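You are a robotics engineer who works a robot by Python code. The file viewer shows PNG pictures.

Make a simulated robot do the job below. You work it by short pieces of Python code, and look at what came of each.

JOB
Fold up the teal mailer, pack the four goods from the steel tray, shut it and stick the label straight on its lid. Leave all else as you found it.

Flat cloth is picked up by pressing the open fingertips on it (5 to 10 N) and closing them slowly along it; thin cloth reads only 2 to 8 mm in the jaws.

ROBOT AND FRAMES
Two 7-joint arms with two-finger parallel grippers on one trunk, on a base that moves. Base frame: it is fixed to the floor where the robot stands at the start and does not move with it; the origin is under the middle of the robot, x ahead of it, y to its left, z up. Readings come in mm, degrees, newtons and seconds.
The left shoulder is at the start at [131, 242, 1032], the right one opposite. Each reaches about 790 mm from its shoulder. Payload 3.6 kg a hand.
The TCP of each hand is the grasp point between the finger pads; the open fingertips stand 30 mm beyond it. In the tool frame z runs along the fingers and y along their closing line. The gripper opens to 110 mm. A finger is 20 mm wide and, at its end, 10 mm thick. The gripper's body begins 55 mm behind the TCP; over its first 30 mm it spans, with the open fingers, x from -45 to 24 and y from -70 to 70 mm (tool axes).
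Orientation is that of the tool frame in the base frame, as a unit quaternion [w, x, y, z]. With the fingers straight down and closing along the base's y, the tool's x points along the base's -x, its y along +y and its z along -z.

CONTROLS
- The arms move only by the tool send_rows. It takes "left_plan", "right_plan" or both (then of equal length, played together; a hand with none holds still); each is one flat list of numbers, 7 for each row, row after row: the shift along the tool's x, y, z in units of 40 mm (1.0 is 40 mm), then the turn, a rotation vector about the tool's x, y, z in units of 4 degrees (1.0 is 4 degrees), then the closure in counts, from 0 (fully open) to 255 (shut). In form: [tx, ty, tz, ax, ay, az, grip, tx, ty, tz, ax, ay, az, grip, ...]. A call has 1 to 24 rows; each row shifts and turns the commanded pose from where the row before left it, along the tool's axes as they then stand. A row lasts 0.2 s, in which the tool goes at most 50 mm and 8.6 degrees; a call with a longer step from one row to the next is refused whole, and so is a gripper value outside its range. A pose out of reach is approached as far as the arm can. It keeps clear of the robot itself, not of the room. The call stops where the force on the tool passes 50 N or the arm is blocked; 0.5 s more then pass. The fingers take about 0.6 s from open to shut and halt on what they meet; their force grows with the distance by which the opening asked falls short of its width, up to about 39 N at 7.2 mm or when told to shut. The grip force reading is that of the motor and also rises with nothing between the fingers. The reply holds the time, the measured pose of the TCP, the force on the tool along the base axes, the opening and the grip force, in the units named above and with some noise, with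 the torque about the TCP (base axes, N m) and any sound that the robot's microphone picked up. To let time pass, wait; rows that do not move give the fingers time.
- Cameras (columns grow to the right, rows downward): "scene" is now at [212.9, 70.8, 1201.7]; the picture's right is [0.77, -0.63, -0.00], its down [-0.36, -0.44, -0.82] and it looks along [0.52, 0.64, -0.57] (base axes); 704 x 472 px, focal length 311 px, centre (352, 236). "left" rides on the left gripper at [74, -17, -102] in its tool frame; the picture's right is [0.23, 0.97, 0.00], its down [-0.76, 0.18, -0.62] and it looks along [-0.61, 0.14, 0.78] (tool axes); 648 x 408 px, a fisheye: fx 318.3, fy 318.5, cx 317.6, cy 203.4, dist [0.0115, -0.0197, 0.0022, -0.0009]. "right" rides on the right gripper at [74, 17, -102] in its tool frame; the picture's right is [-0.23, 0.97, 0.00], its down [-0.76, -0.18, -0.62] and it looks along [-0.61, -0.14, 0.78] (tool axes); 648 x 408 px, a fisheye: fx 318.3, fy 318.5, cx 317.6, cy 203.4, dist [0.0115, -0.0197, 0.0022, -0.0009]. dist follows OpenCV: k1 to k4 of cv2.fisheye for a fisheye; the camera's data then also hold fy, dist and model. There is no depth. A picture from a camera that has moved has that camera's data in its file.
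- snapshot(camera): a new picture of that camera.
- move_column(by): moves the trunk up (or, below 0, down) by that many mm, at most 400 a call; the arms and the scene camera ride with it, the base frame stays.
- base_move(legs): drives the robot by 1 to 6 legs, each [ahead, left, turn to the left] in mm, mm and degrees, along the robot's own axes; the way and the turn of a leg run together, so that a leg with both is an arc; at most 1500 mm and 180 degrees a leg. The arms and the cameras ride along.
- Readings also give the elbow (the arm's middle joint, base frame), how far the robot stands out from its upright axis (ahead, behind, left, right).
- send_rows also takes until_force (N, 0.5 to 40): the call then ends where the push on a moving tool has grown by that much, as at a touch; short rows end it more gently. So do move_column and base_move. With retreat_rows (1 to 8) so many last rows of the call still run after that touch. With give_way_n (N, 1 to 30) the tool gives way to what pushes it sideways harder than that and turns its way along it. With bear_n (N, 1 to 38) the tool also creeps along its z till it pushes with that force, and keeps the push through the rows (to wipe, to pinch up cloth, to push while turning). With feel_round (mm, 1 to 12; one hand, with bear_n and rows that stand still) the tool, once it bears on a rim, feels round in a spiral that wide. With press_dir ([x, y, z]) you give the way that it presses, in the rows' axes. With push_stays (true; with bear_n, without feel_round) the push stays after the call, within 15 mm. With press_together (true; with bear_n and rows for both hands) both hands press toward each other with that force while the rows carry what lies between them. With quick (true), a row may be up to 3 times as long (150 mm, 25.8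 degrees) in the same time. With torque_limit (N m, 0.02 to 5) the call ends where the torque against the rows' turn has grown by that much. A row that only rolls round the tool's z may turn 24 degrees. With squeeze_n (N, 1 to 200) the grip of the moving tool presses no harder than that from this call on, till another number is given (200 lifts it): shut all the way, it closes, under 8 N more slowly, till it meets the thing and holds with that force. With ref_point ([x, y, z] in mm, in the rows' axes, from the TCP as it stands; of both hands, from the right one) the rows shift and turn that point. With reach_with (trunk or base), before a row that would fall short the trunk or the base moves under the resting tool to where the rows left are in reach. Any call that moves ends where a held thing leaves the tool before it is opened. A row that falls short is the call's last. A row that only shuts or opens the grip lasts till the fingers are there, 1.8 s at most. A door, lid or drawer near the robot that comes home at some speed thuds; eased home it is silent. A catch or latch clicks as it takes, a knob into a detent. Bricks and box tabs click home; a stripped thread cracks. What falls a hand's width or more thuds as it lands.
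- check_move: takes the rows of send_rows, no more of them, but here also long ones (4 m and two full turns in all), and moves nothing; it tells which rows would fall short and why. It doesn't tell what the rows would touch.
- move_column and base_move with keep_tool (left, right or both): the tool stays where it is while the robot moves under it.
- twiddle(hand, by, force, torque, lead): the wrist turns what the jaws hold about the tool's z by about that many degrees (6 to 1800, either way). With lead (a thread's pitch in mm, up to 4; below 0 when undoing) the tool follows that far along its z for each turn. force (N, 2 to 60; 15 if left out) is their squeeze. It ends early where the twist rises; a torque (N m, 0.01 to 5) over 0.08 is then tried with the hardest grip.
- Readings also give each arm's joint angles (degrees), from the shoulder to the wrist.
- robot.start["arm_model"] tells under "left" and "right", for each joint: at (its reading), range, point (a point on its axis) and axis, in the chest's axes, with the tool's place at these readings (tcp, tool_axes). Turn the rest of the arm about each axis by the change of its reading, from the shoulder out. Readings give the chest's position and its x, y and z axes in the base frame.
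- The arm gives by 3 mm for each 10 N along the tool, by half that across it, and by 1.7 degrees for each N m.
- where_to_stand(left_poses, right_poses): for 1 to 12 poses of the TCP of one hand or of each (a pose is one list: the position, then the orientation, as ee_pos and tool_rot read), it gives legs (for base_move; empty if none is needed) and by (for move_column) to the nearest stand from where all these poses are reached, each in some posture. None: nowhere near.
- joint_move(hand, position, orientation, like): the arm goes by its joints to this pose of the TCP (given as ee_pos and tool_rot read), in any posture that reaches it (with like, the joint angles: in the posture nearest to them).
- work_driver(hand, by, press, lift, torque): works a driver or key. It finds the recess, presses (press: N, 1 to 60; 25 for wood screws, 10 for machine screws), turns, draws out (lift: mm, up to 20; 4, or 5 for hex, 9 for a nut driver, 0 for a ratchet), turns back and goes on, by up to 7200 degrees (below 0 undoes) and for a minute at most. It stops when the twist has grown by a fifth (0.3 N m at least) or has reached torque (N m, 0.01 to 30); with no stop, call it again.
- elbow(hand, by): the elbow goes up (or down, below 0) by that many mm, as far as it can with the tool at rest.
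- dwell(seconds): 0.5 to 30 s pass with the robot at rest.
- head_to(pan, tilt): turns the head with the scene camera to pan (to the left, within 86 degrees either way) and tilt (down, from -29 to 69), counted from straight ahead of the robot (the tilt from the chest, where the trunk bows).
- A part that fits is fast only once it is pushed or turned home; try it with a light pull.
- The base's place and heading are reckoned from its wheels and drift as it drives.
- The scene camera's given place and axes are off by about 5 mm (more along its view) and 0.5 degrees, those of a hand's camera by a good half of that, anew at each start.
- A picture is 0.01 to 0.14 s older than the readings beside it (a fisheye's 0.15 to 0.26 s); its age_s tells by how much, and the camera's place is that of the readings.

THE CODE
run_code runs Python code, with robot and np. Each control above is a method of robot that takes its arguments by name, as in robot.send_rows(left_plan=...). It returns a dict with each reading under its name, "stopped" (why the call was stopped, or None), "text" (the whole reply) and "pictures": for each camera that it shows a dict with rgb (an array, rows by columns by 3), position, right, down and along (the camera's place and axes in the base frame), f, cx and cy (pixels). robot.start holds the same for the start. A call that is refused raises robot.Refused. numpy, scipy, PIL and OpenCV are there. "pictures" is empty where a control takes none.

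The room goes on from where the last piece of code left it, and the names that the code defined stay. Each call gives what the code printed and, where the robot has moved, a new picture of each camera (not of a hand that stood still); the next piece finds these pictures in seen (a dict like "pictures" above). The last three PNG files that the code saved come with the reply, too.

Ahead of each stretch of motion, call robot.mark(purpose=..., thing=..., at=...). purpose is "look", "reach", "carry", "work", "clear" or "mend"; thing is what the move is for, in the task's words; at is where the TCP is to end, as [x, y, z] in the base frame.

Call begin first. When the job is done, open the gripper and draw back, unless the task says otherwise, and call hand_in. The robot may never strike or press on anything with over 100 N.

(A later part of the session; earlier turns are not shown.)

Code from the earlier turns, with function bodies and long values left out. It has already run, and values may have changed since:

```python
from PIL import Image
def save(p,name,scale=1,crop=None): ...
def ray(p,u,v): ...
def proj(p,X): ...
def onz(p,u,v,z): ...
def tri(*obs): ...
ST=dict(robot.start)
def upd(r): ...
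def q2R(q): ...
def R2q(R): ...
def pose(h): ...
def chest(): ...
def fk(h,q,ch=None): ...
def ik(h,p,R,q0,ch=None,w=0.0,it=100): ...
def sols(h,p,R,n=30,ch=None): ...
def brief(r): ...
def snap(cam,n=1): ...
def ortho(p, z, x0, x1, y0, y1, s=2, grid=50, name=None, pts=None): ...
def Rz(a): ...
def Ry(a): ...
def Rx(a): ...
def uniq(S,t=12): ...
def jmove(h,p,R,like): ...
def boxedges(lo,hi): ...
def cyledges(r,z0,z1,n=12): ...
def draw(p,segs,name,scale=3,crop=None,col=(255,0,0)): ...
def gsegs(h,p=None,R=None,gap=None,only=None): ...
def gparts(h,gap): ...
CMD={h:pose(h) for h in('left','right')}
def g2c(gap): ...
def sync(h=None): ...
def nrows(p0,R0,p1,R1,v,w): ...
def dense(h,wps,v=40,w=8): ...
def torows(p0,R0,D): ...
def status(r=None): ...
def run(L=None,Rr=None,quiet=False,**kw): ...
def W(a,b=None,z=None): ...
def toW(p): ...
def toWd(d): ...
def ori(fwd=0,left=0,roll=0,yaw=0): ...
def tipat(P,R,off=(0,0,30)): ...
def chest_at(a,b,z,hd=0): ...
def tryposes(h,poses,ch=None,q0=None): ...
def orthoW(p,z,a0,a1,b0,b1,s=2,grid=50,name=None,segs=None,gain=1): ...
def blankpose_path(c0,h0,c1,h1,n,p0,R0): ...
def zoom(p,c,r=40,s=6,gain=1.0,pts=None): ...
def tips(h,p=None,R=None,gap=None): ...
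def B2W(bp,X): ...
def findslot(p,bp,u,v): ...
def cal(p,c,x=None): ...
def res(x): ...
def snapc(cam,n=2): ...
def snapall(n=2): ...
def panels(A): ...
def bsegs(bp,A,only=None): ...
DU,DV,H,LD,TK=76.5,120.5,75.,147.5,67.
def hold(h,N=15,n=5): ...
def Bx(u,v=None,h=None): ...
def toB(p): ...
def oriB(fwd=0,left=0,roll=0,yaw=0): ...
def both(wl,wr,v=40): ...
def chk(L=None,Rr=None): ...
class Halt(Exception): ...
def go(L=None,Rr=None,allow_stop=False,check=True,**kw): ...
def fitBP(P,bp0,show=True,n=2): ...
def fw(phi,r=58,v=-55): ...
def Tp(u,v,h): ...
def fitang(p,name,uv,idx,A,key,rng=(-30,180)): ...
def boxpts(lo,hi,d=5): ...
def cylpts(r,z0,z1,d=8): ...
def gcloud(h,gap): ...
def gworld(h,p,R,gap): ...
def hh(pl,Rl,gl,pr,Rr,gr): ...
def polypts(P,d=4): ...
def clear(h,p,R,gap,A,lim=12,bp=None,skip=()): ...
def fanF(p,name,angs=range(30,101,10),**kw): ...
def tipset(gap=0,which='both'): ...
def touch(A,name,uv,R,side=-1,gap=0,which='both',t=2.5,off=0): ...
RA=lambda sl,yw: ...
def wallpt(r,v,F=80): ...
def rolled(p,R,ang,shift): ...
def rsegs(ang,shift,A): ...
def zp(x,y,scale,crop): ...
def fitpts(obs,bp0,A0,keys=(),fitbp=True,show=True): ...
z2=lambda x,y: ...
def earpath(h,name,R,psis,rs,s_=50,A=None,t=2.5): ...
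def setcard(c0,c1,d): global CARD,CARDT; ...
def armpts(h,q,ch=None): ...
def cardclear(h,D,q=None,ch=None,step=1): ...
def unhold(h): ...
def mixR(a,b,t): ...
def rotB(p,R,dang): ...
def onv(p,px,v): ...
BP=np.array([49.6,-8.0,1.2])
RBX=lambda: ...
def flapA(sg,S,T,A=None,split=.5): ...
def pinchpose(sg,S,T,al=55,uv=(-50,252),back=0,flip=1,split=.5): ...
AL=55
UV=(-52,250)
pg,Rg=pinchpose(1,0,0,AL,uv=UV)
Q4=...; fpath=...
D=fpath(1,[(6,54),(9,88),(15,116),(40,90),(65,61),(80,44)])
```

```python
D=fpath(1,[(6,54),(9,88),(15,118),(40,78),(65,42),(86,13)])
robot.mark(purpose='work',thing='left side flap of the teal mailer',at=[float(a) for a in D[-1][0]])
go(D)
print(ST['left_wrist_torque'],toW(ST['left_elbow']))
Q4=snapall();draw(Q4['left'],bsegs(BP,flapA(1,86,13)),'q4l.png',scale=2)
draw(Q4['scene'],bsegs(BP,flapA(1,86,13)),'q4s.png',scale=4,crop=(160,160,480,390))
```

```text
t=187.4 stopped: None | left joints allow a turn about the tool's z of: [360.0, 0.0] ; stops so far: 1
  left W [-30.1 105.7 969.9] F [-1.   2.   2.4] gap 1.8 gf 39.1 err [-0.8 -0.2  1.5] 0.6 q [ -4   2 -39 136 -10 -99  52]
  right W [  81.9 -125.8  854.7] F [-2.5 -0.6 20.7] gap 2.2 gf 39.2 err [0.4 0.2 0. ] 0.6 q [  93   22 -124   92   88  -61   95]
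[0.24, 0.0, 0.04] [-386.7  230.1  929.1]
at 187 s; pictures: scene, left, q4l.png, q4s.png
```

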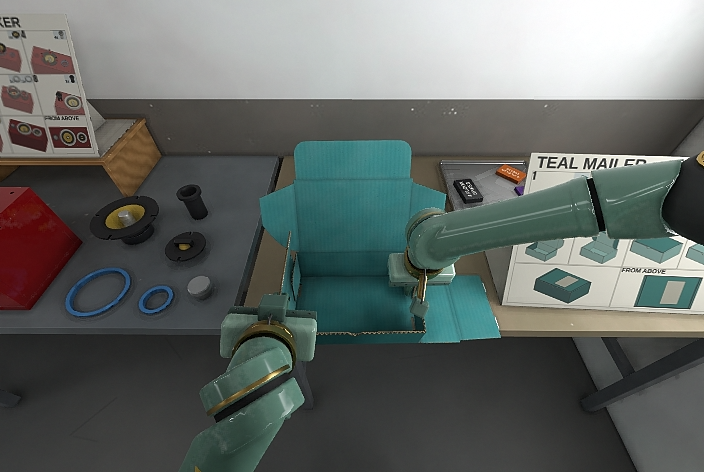

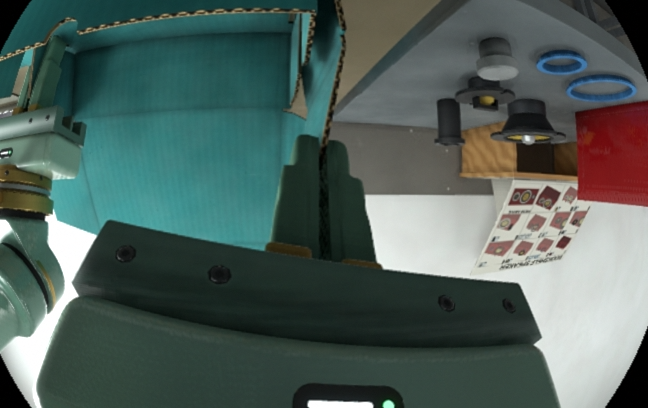

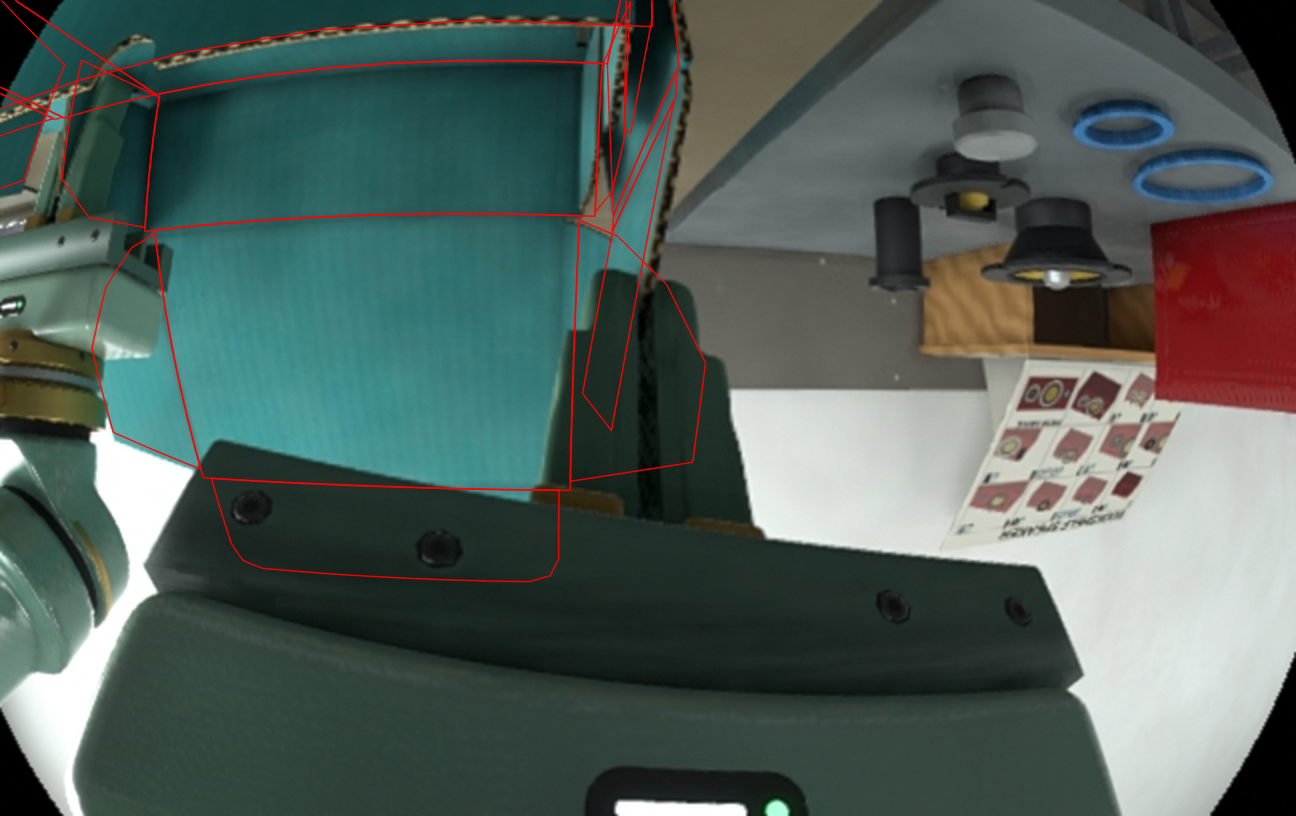

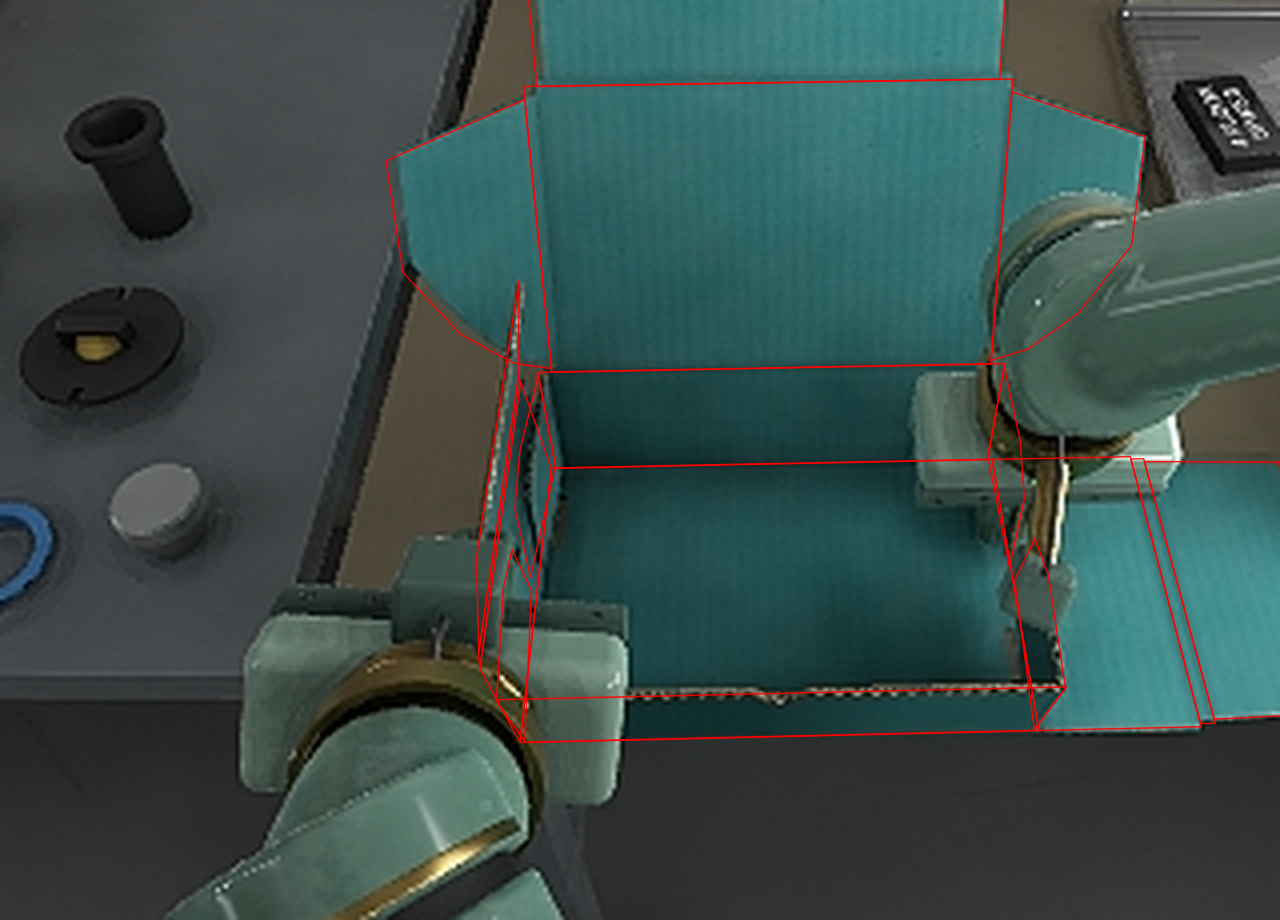

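```python
def rollpose(sg,S,T,lean,fwd,gap=None,u=-25,d=47,So=None,oc=0):
    """inner finger's tip on the inner wall's outer face; gap given, or such that the outer finger touches the side wall standing at So"""
    R=oriB(fwd=fwd,left=-sg*lean);A=flapA(sg,S,T);n='IL' if sg>0 else 'IR'
    f=lambda g: touch(A,n,(u,sg*(DV+83+d)),R,side=-1,gap=g,which=-sg,t=1.35)-[0,0,1.35]
    if gap is None:
        nS=RBX()@np.array([0,sg*np.sin(np.radians(So)),-np.cos(np.radians(So))]);o=Bx(0,sg*DV,-1.35)
        gs=np.arange(0,110,.25);ds=np.array([((f(g)+tipset(g,sg)@R.T-o)@nS).min()-1.35-oc for g in gs]);gap=gs[np.abs(ds).argmin()]
    return f(gap),R,g2c(gap)
def showroll(sg,wps,As):
    h='left' if sg>0 else 'right';o='right' if sg>0 else 'left'
    for (p,R,g),A in zip(wps,As):
        gap=110*(1-g/255);ti=toB(p+tipset(gap,-sg).mean(0)@R.T);to=toB(p+tipset(gap,sg).mean(0)@R.T)
        print('gap %.0f'%gap,'in',ti.round(),'out',to.round(),clear(h,p,R,gap,A,lim=6),hh(p,R,gap,*pose(o),2)[0] if sg>0 else hh(*pose(o),10,p,R,gap)[0])
spec1=[(38,45,32,20,70),(50,55,32,20,74),(60,68,32,20,78),(68,82,32,20,80),(74,92,32,20,76)]
spec2=[(89,80,30,20),(90,100,22,18),(90,125,12,15),(90,150,4,12),(90,168,0,10),(90,180,0,10)]
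w1=[rollpose(1,*s) for s in spec1];w2=[rollpose(1,*s,So=89.5) for s in spec2]
showroll(1,w1+w2,[flapA(1,s[0],s[1]) for s in spec1+spec2])
pc,Rc=CMD['left'];Rh=oriB(fwd=30,left=-30)
ph=tipat(Bx(-92,250,92),Rh,(0,-30,30))
wr=[(pc,Rc,g2c(12),1),(pc-Rc@[0,0,50],Rc,g2c(20)),(ph,Rh,g2c(55))]
print(toB(ph))
D=dense('left',wr+[(w1[0][0]+RBX()@[0,30,0],w1[0][1],w1[0][2])]+w1+w2);print(len(D),chk(D))
```

```text
gap 70 in [-25. 196.  97.] out [-11. 263.  58.] ['f-/IL 1'] 256.1
gap 74 in [-25. 164. 111.] out [-10. 235.  69.] ['f-/IL 1'] 224.5
gap 78 in [-25. 133. 112.] out [ -9. 207.  68.] ['f-/IL 1'] 193.6
gap 80 in [-25. 108. 103.] out [ -9. 184.  58.] ['f-/IL 1'] 168.6
gap 76 in [-25.  94.  95.] out [-10. 166.  52.] ['f-/IL 1'] 154.2
gap 53 in [-25.  72.  95.] out [-14. 127.  65.] ['f+/EFL 2', 'f+/SL 1', 'f+/PL 3', 'f-/IL 1'] 133.0
gap 54 in [-25.  68.  77.] out [-18. 127.  55.] ['f+/EFL 2', 'f+/SL 2', 'f-/IL 1'] 128.1
gap 47 in [-25.  72.  56.] out [-22. 127.  45.] ['f+/EFL 2', 'f+/SL 2', 'f-/IL 2'] 130.0
gap 33 in [-25.  85.  39.] out [-24. 127.  36.] ['f+/EFL 2', 'f+/SL 2', 'f+/PL 4', 'f-/IL 2'] 123.0
gap 20 in [-25.  98.  31.] out [-25. 127.  31.] ['f+/EFL 2', 'f+/SL 2', 'f+/PL 2', 'f-/IL 1'] 123.3
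gap 10 in [-25. 107.  28.] out [-25. 127.  28.] ['f+/EFL 2', 'f+/SL 2', 'f+/PL 2', 'f-/PL 1', 'f-/IL 1'] 128.2
[-97.5 291.  101.5]
check: left hand would fall short: row 2, 3, 4, 5, 6, 7, 8, 9, 10 (row 2: the arm would meet the robot's body; short by 24.0 mm and 0.0 degrees; another posture of the arm reaches the last pose; with reach_with the robot looks for a place from which the rows are in reach)
25 False
at 187 s; pictures: scene
```

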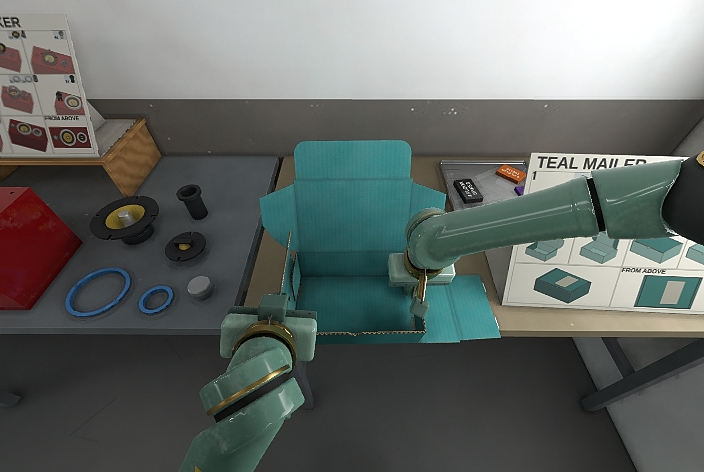

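```python
p1,R1=pinchpose(1,66,22,AL,uv=UV);p2,R2=pinchpose(1,45,34,45,uv=(-52,262))
R3=oriB(fwd=30,left=-20);p3=tipat(Bx(-50,200,152),R3,(0,-20,30))
R4=oriB(fwd=22,left=-30);p4=tipat(Bx(-35,245,125),R4,(0,-30,30))
wr=[(p1,R1,g2c(8),2),(p2,R2,g2c(24)),(p3,R3,g2c(40)),(p4,R4,g2c(60))]
Dr=dense('left',wr)
for p,R,g in Dr:
    gap=110*(1-g/255);print('%.0f'%gap,toB(p+tipset(gap,-1).mean(0)@R.T).round(),toB(p+tipset(gap,1).mean(0)@R.T).round(),clear('left',p,R,gap,flapA(1,38,42),lim=10))
D=dense('left',wr+w1+w2);print(len(D),chk(D))
```

```text
4 [-52. 130. 124.] [-52. 143. 125.] []
8 [-52. 146. 122.] [-52. 163. 121.] []
16 [-52. 159. 120.] [-52. 184. 117.] ['f+/IL 5']
24 [-52. 172. 119.] [-52. 205. 113.] ['f+/IL 6']
29 [-51. 180. 130.] [-49. 217. 121.] []
35 [-51. 187. 141.] [-46. 230. 130.] []
40 [-51. 196. 153.] [-42. 242. 139.] []
50 [-43. 218. 140.] [-33. 272. 117.] []
60 [-36. 241. 127.] [-23. 301.  95.] []
24 True
at 187 s; pictures: scene
```

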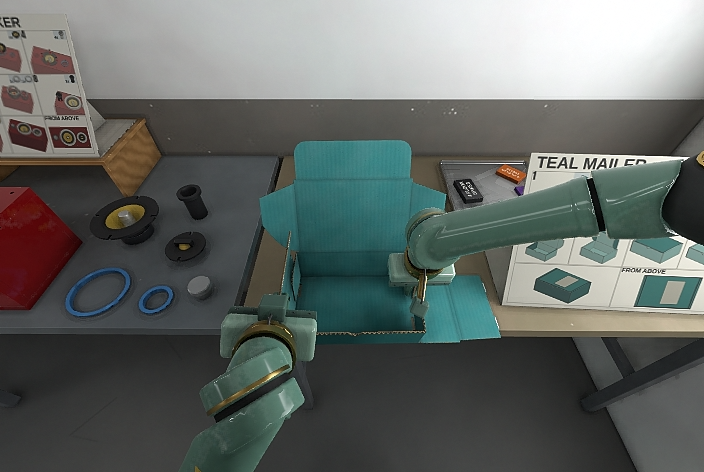

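```python
robot.mark(purpose='reach',thing='outer face of the left inner wall of the teal mailer',at=[float(a) for a in p4])
go(Dr)
print(toW(ST['left_elbow']))
Q5=snapall();draw(Q5['left'],bsegs(BP,flapA(1,38,42)),'q5l.png',scale=2)
draw(Q5['scene'],bsegs(BP,flapA(1,38,42)),'q5s.png',scale=4,crop=(160,160,480,390))
```

```text
t=190.3 stopped: None | left joints allow a turn about the tool's z of: [240.0, -120.0] ; stops so far: 1
  left W [  5.3 277.5 956.7] F [-0.6  0.4  0.8] gap 60.0 gf 0.0 err [ 0.8  0.4 -2.5] 0.3 q [  11   20   14  121  103 -132   56]
  right W [  82.  -125.8  854.7] F [-3.3 -0.5 18.6] gap 2.2 gf 38.8 err [0.5 0.2 0. ] 0.6 q [  93   22 -124   92   88  -61   95]
[-298.9  352.8  953.8]
at 190 s; pictures: scene, left, q5l.png, q5s.png
```

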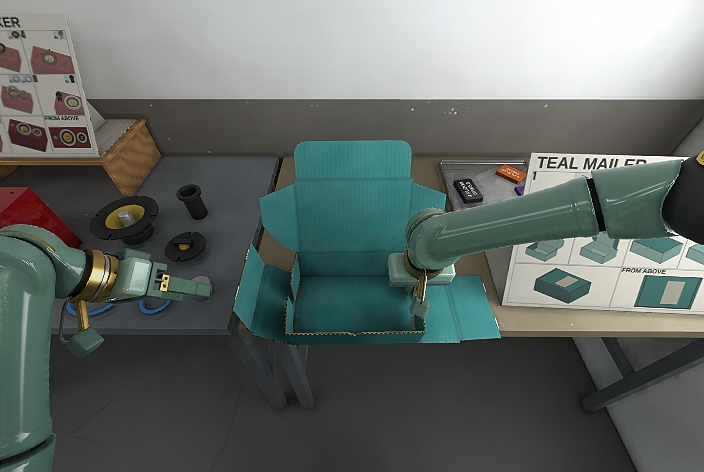

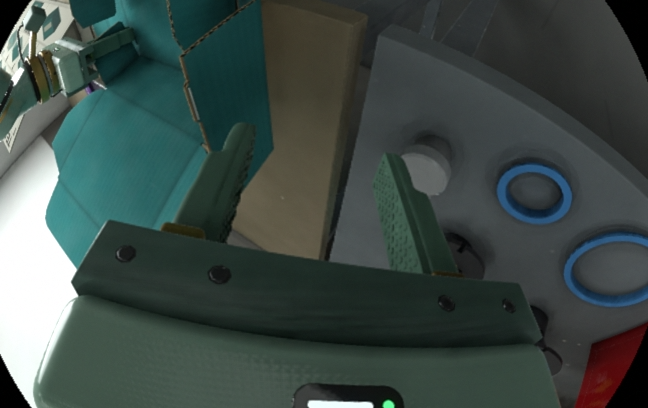

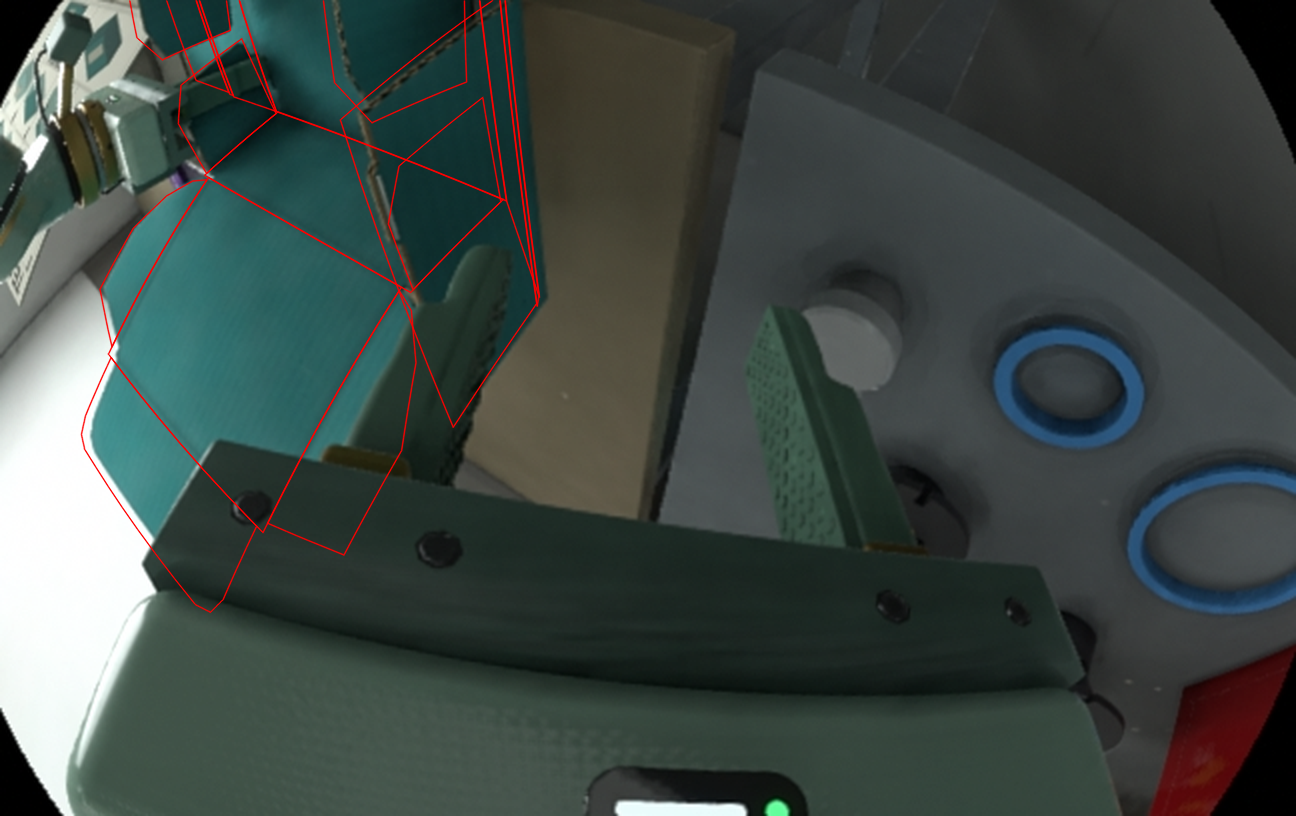

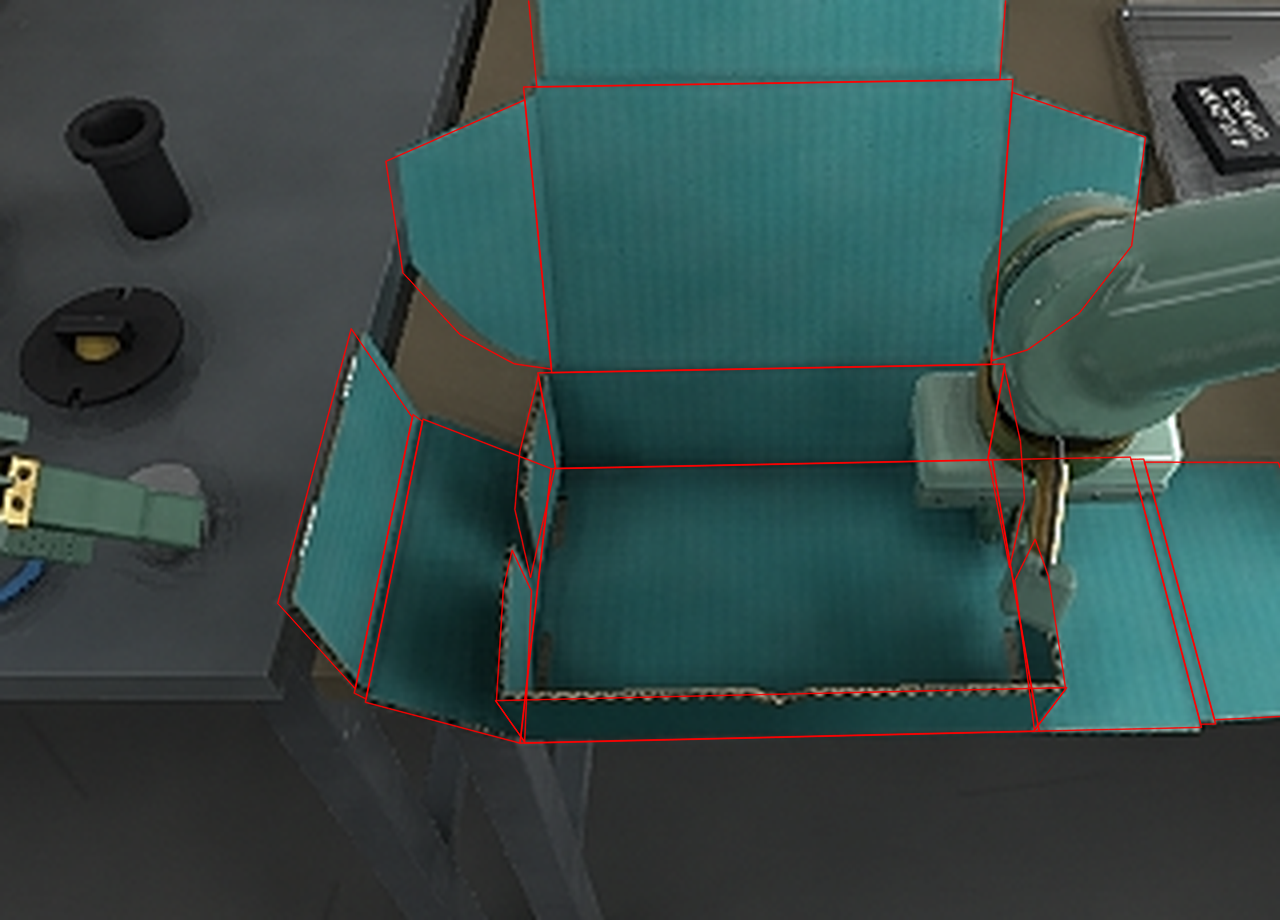

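```python
w1=[rollpose(1,*s,d=44) for s in spec1];w2=[rollpose(1,*s,So=89,d=45) for s in spec2]
D=dense('left',[(w1[0][0]+RBX()@[0,10,0],w1[0][1],w1[0][2])]+[w+(2,) for w in w1[1:]]+[w2[0]+(3,)],v=30)
robot.mark(purpose='work',thing='left side wall of the teal mailer',at=[float(a) for a in w2[0][0]])
go(D)
print(toW(ST['left_elbow']),ST['left_wrist_torque'])
Q6=snapall();draw(Q6['left'],bsegs(BP,flapA(1,89,80)),'q6l.png',scale=2)
draw(Q6['scene'],bsegs(BP,flapA(1,89,80)),'q6s.png',scale=4,crop=(160,160,480,390))
save(Q6['right'],'q6r.png',scale=2)
```

```text
t=193.4 stopped: None | left joints allow a turn about the tool's z of: [240.0, -20.0] ; stops so far: 1
  left W [ 18.5 106.6 928.5] F [-0.2  0.3  1.8] gap 51.7 gf 1.1 err [-0.  -0.5  0.1] 0.4 q [  13   -1   -6  119   73 -127   59]
  right W [  82.1 -125.8  854.7] F [-3.2 -0.3 19.3] gap 2.2 gf 38.8 err [0.6 0.2 0. ] 0.5 q [  93   22 -124   92   88  -61   95]
[-282.4  225.2  932.4] [0.0, 0.0, 0.02]
at 193 s; pictures: scene, left, q6l.png, q6s.png, q6r.png
```

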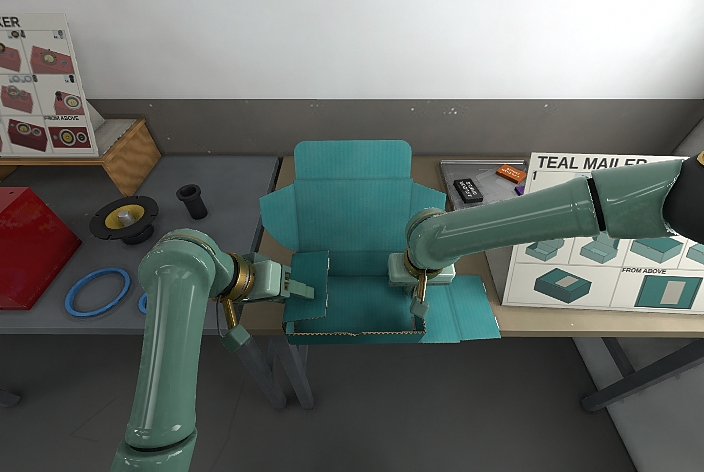

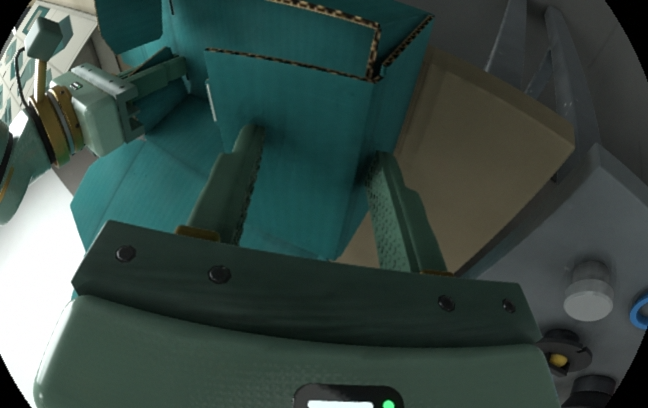

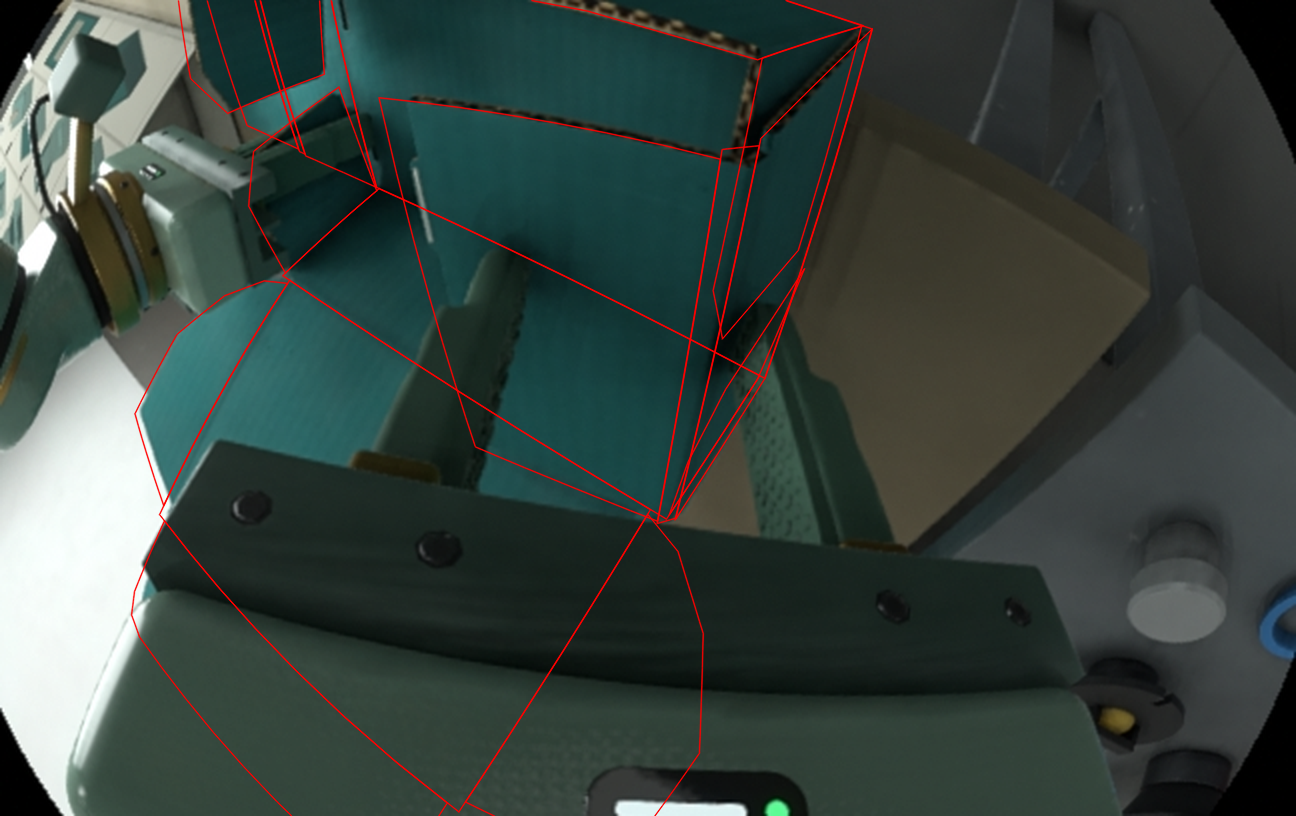

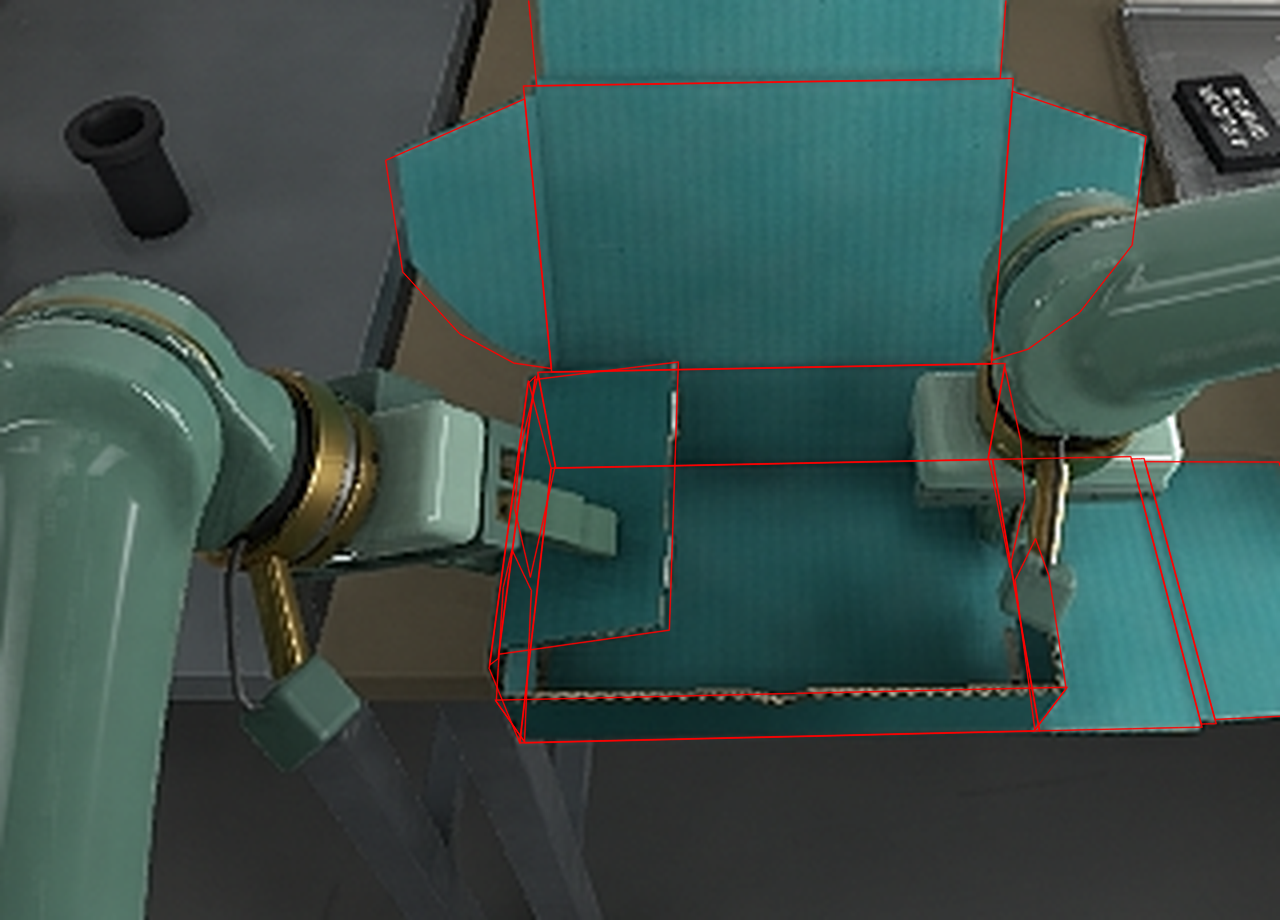

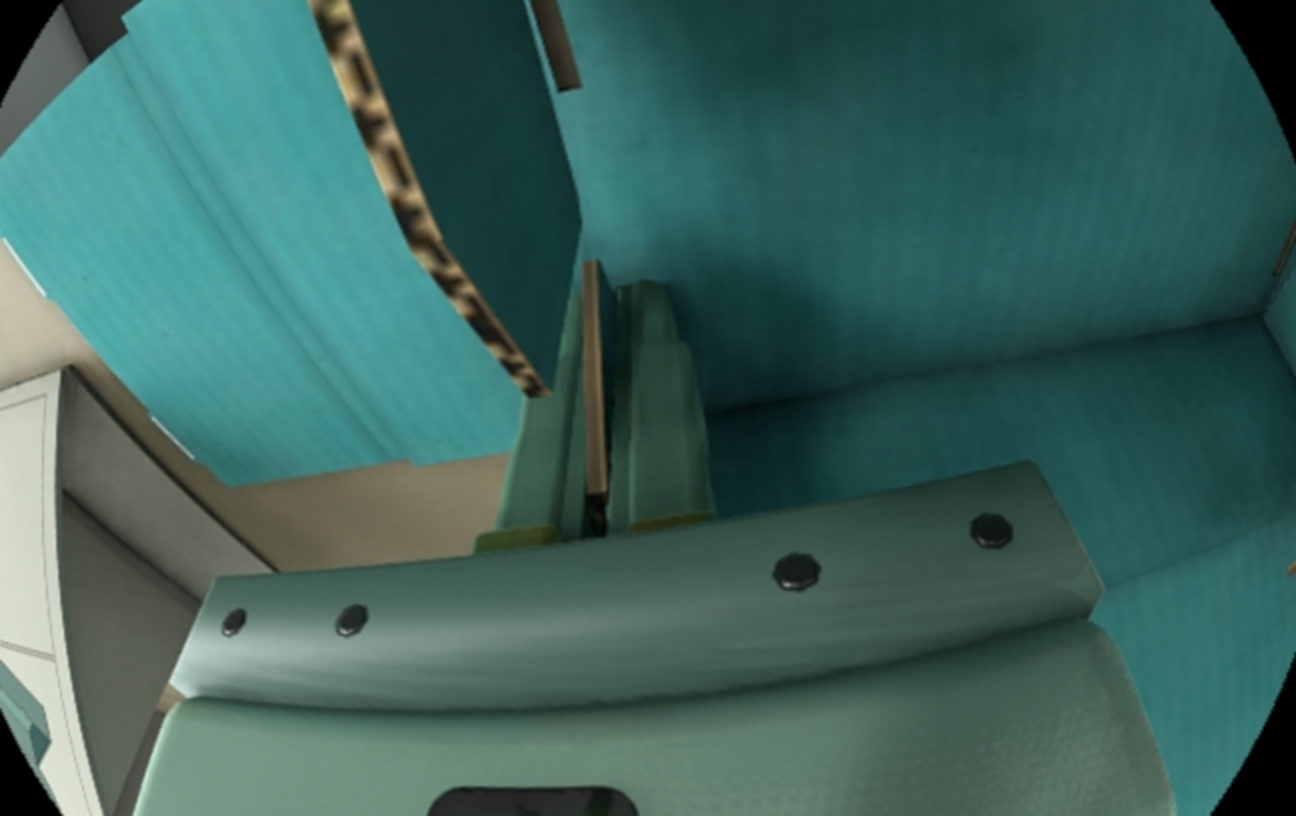

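```python
w2=[rollpose(1,*s,So=89.5,d=46) for s in spec2]
D=dense('left',[w+(3,) for w in w2[1:4]],v=20)
robot.mark(purpose='work',thing='left inner wall of the teal mailer',at=[float(a) for a in w2[3][0]])
go(D)
print(toW(ST['left_elbow']),ST['left_wrist_torque'])
Q7=snapall();draw(Q7['left'],bsegs(BP,flapA(1,90,150),only=('SL','PL','IL','F')),'q7l.png',scale=2)
save(Q7['scene'],'q7s.png',scale=4,crop=(160,160,480,390))
save(Q7['right'],'q7r.png',scale=2)
```

```text
t=196.0 stopped: None | left joints allow a turn about the tool's z of: [280.0, 0.0] ; stops so far: 1
  left W [ 17.4  97.8 900.8] F [ 2.1 -0.1 27.2] gap 35.0 gf 16.0 err [ 1.  -1.7  9.1] 1.0 q [  17   -9  -17  112   55 -147   76]
  right W [  82.  -125.9  854.7] F [ 0.7  0.3 20.2] gap 2.2 gf 38.6 err [0.5 0.1 0. ] 0.5 q [  93   22 -124   92   88  -61   95]
[-263.9  182.2  942.6] [-0.24, 0.0, 0.11]
at 196 s; pictures: scene, left, q7l.png, q7s.png, q7r.png
```

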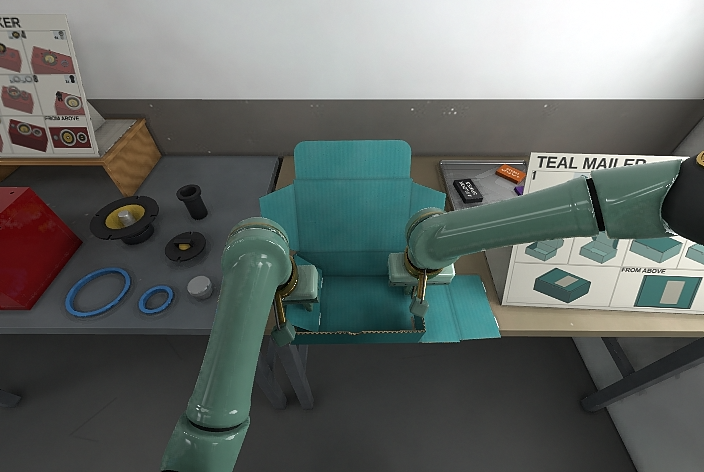

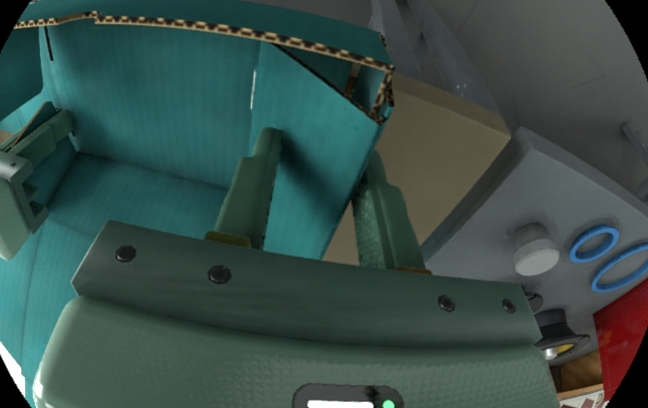

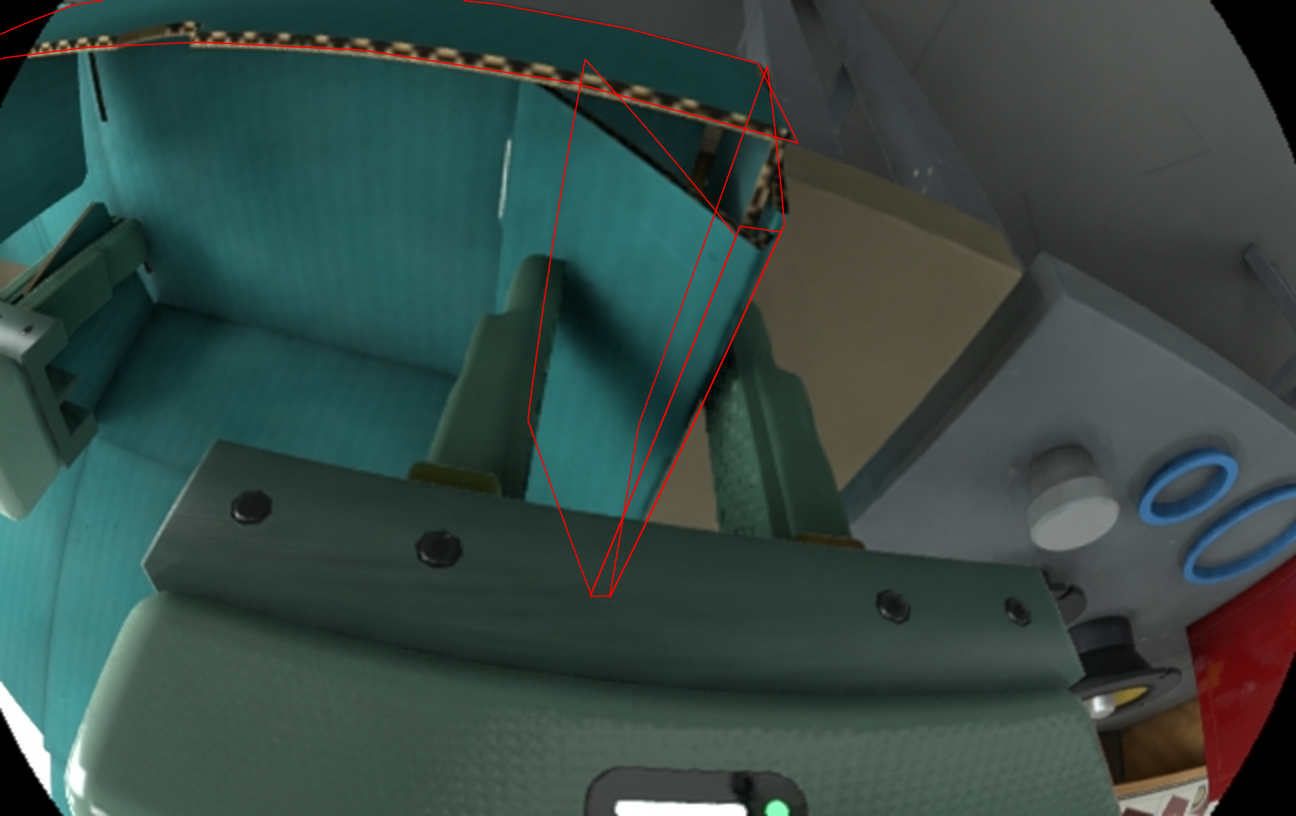

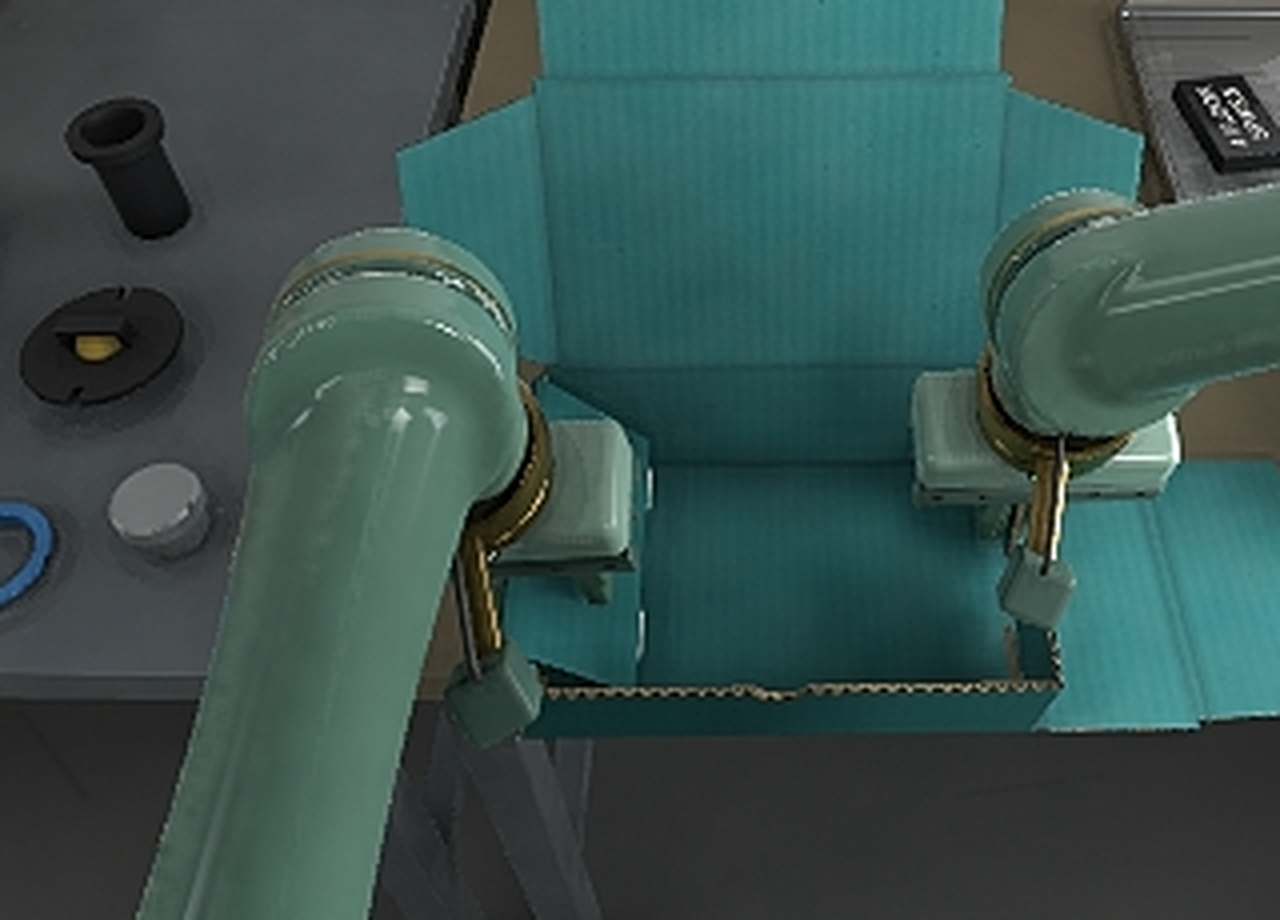

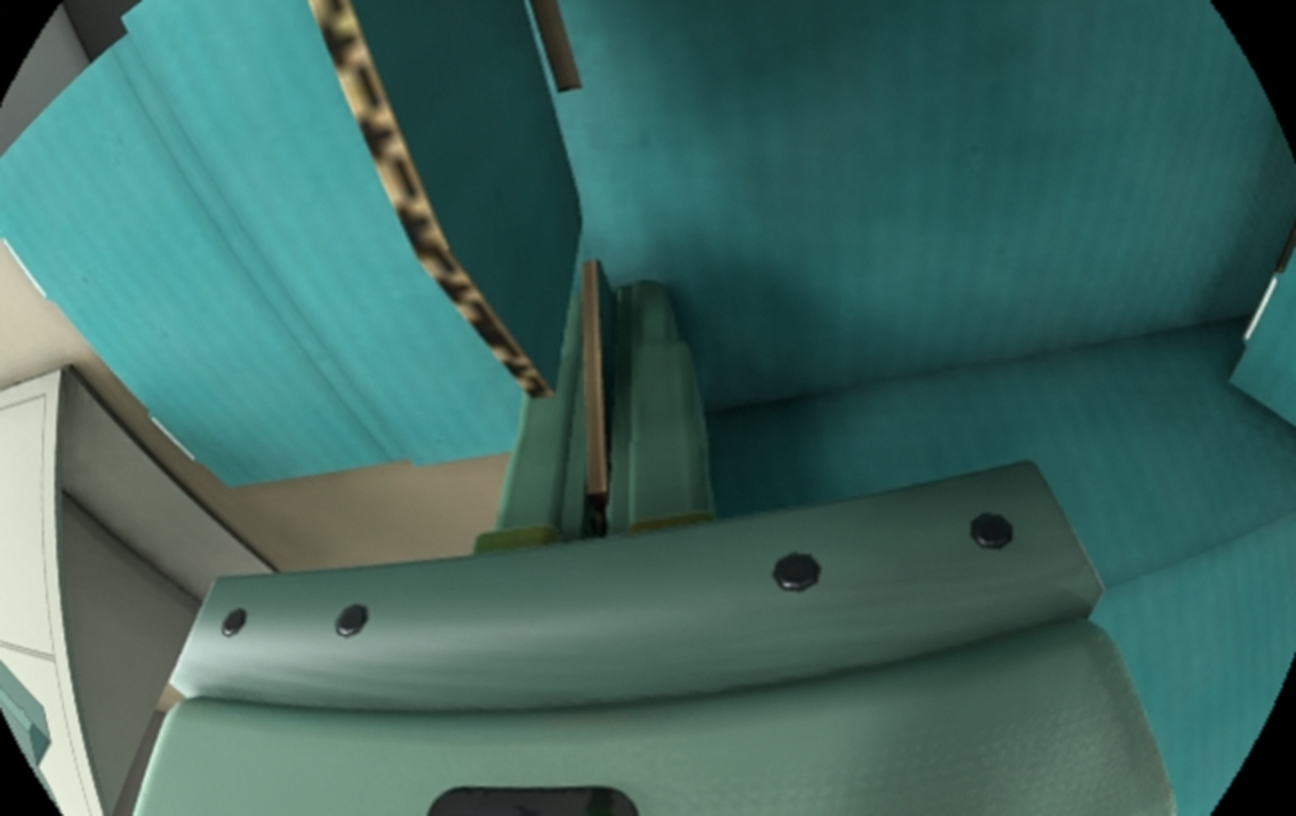

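```python
Image.fromarray(zoom(Q7['left'],(365,85),r=60,s=8,gain=1.6)).save('z1.png')
Image.fromarray(zoom(Q6['left'],(385,60),r=55,s=8,gain=2.0)).save('z2.png')
Image.fromarray(zoom(Q6['left'],(130,40),r=40,s=10,gain=2.0)).save('z3.png')
```

```text
at 196 s; pictures: z1.png, z2.png, z3.png
```

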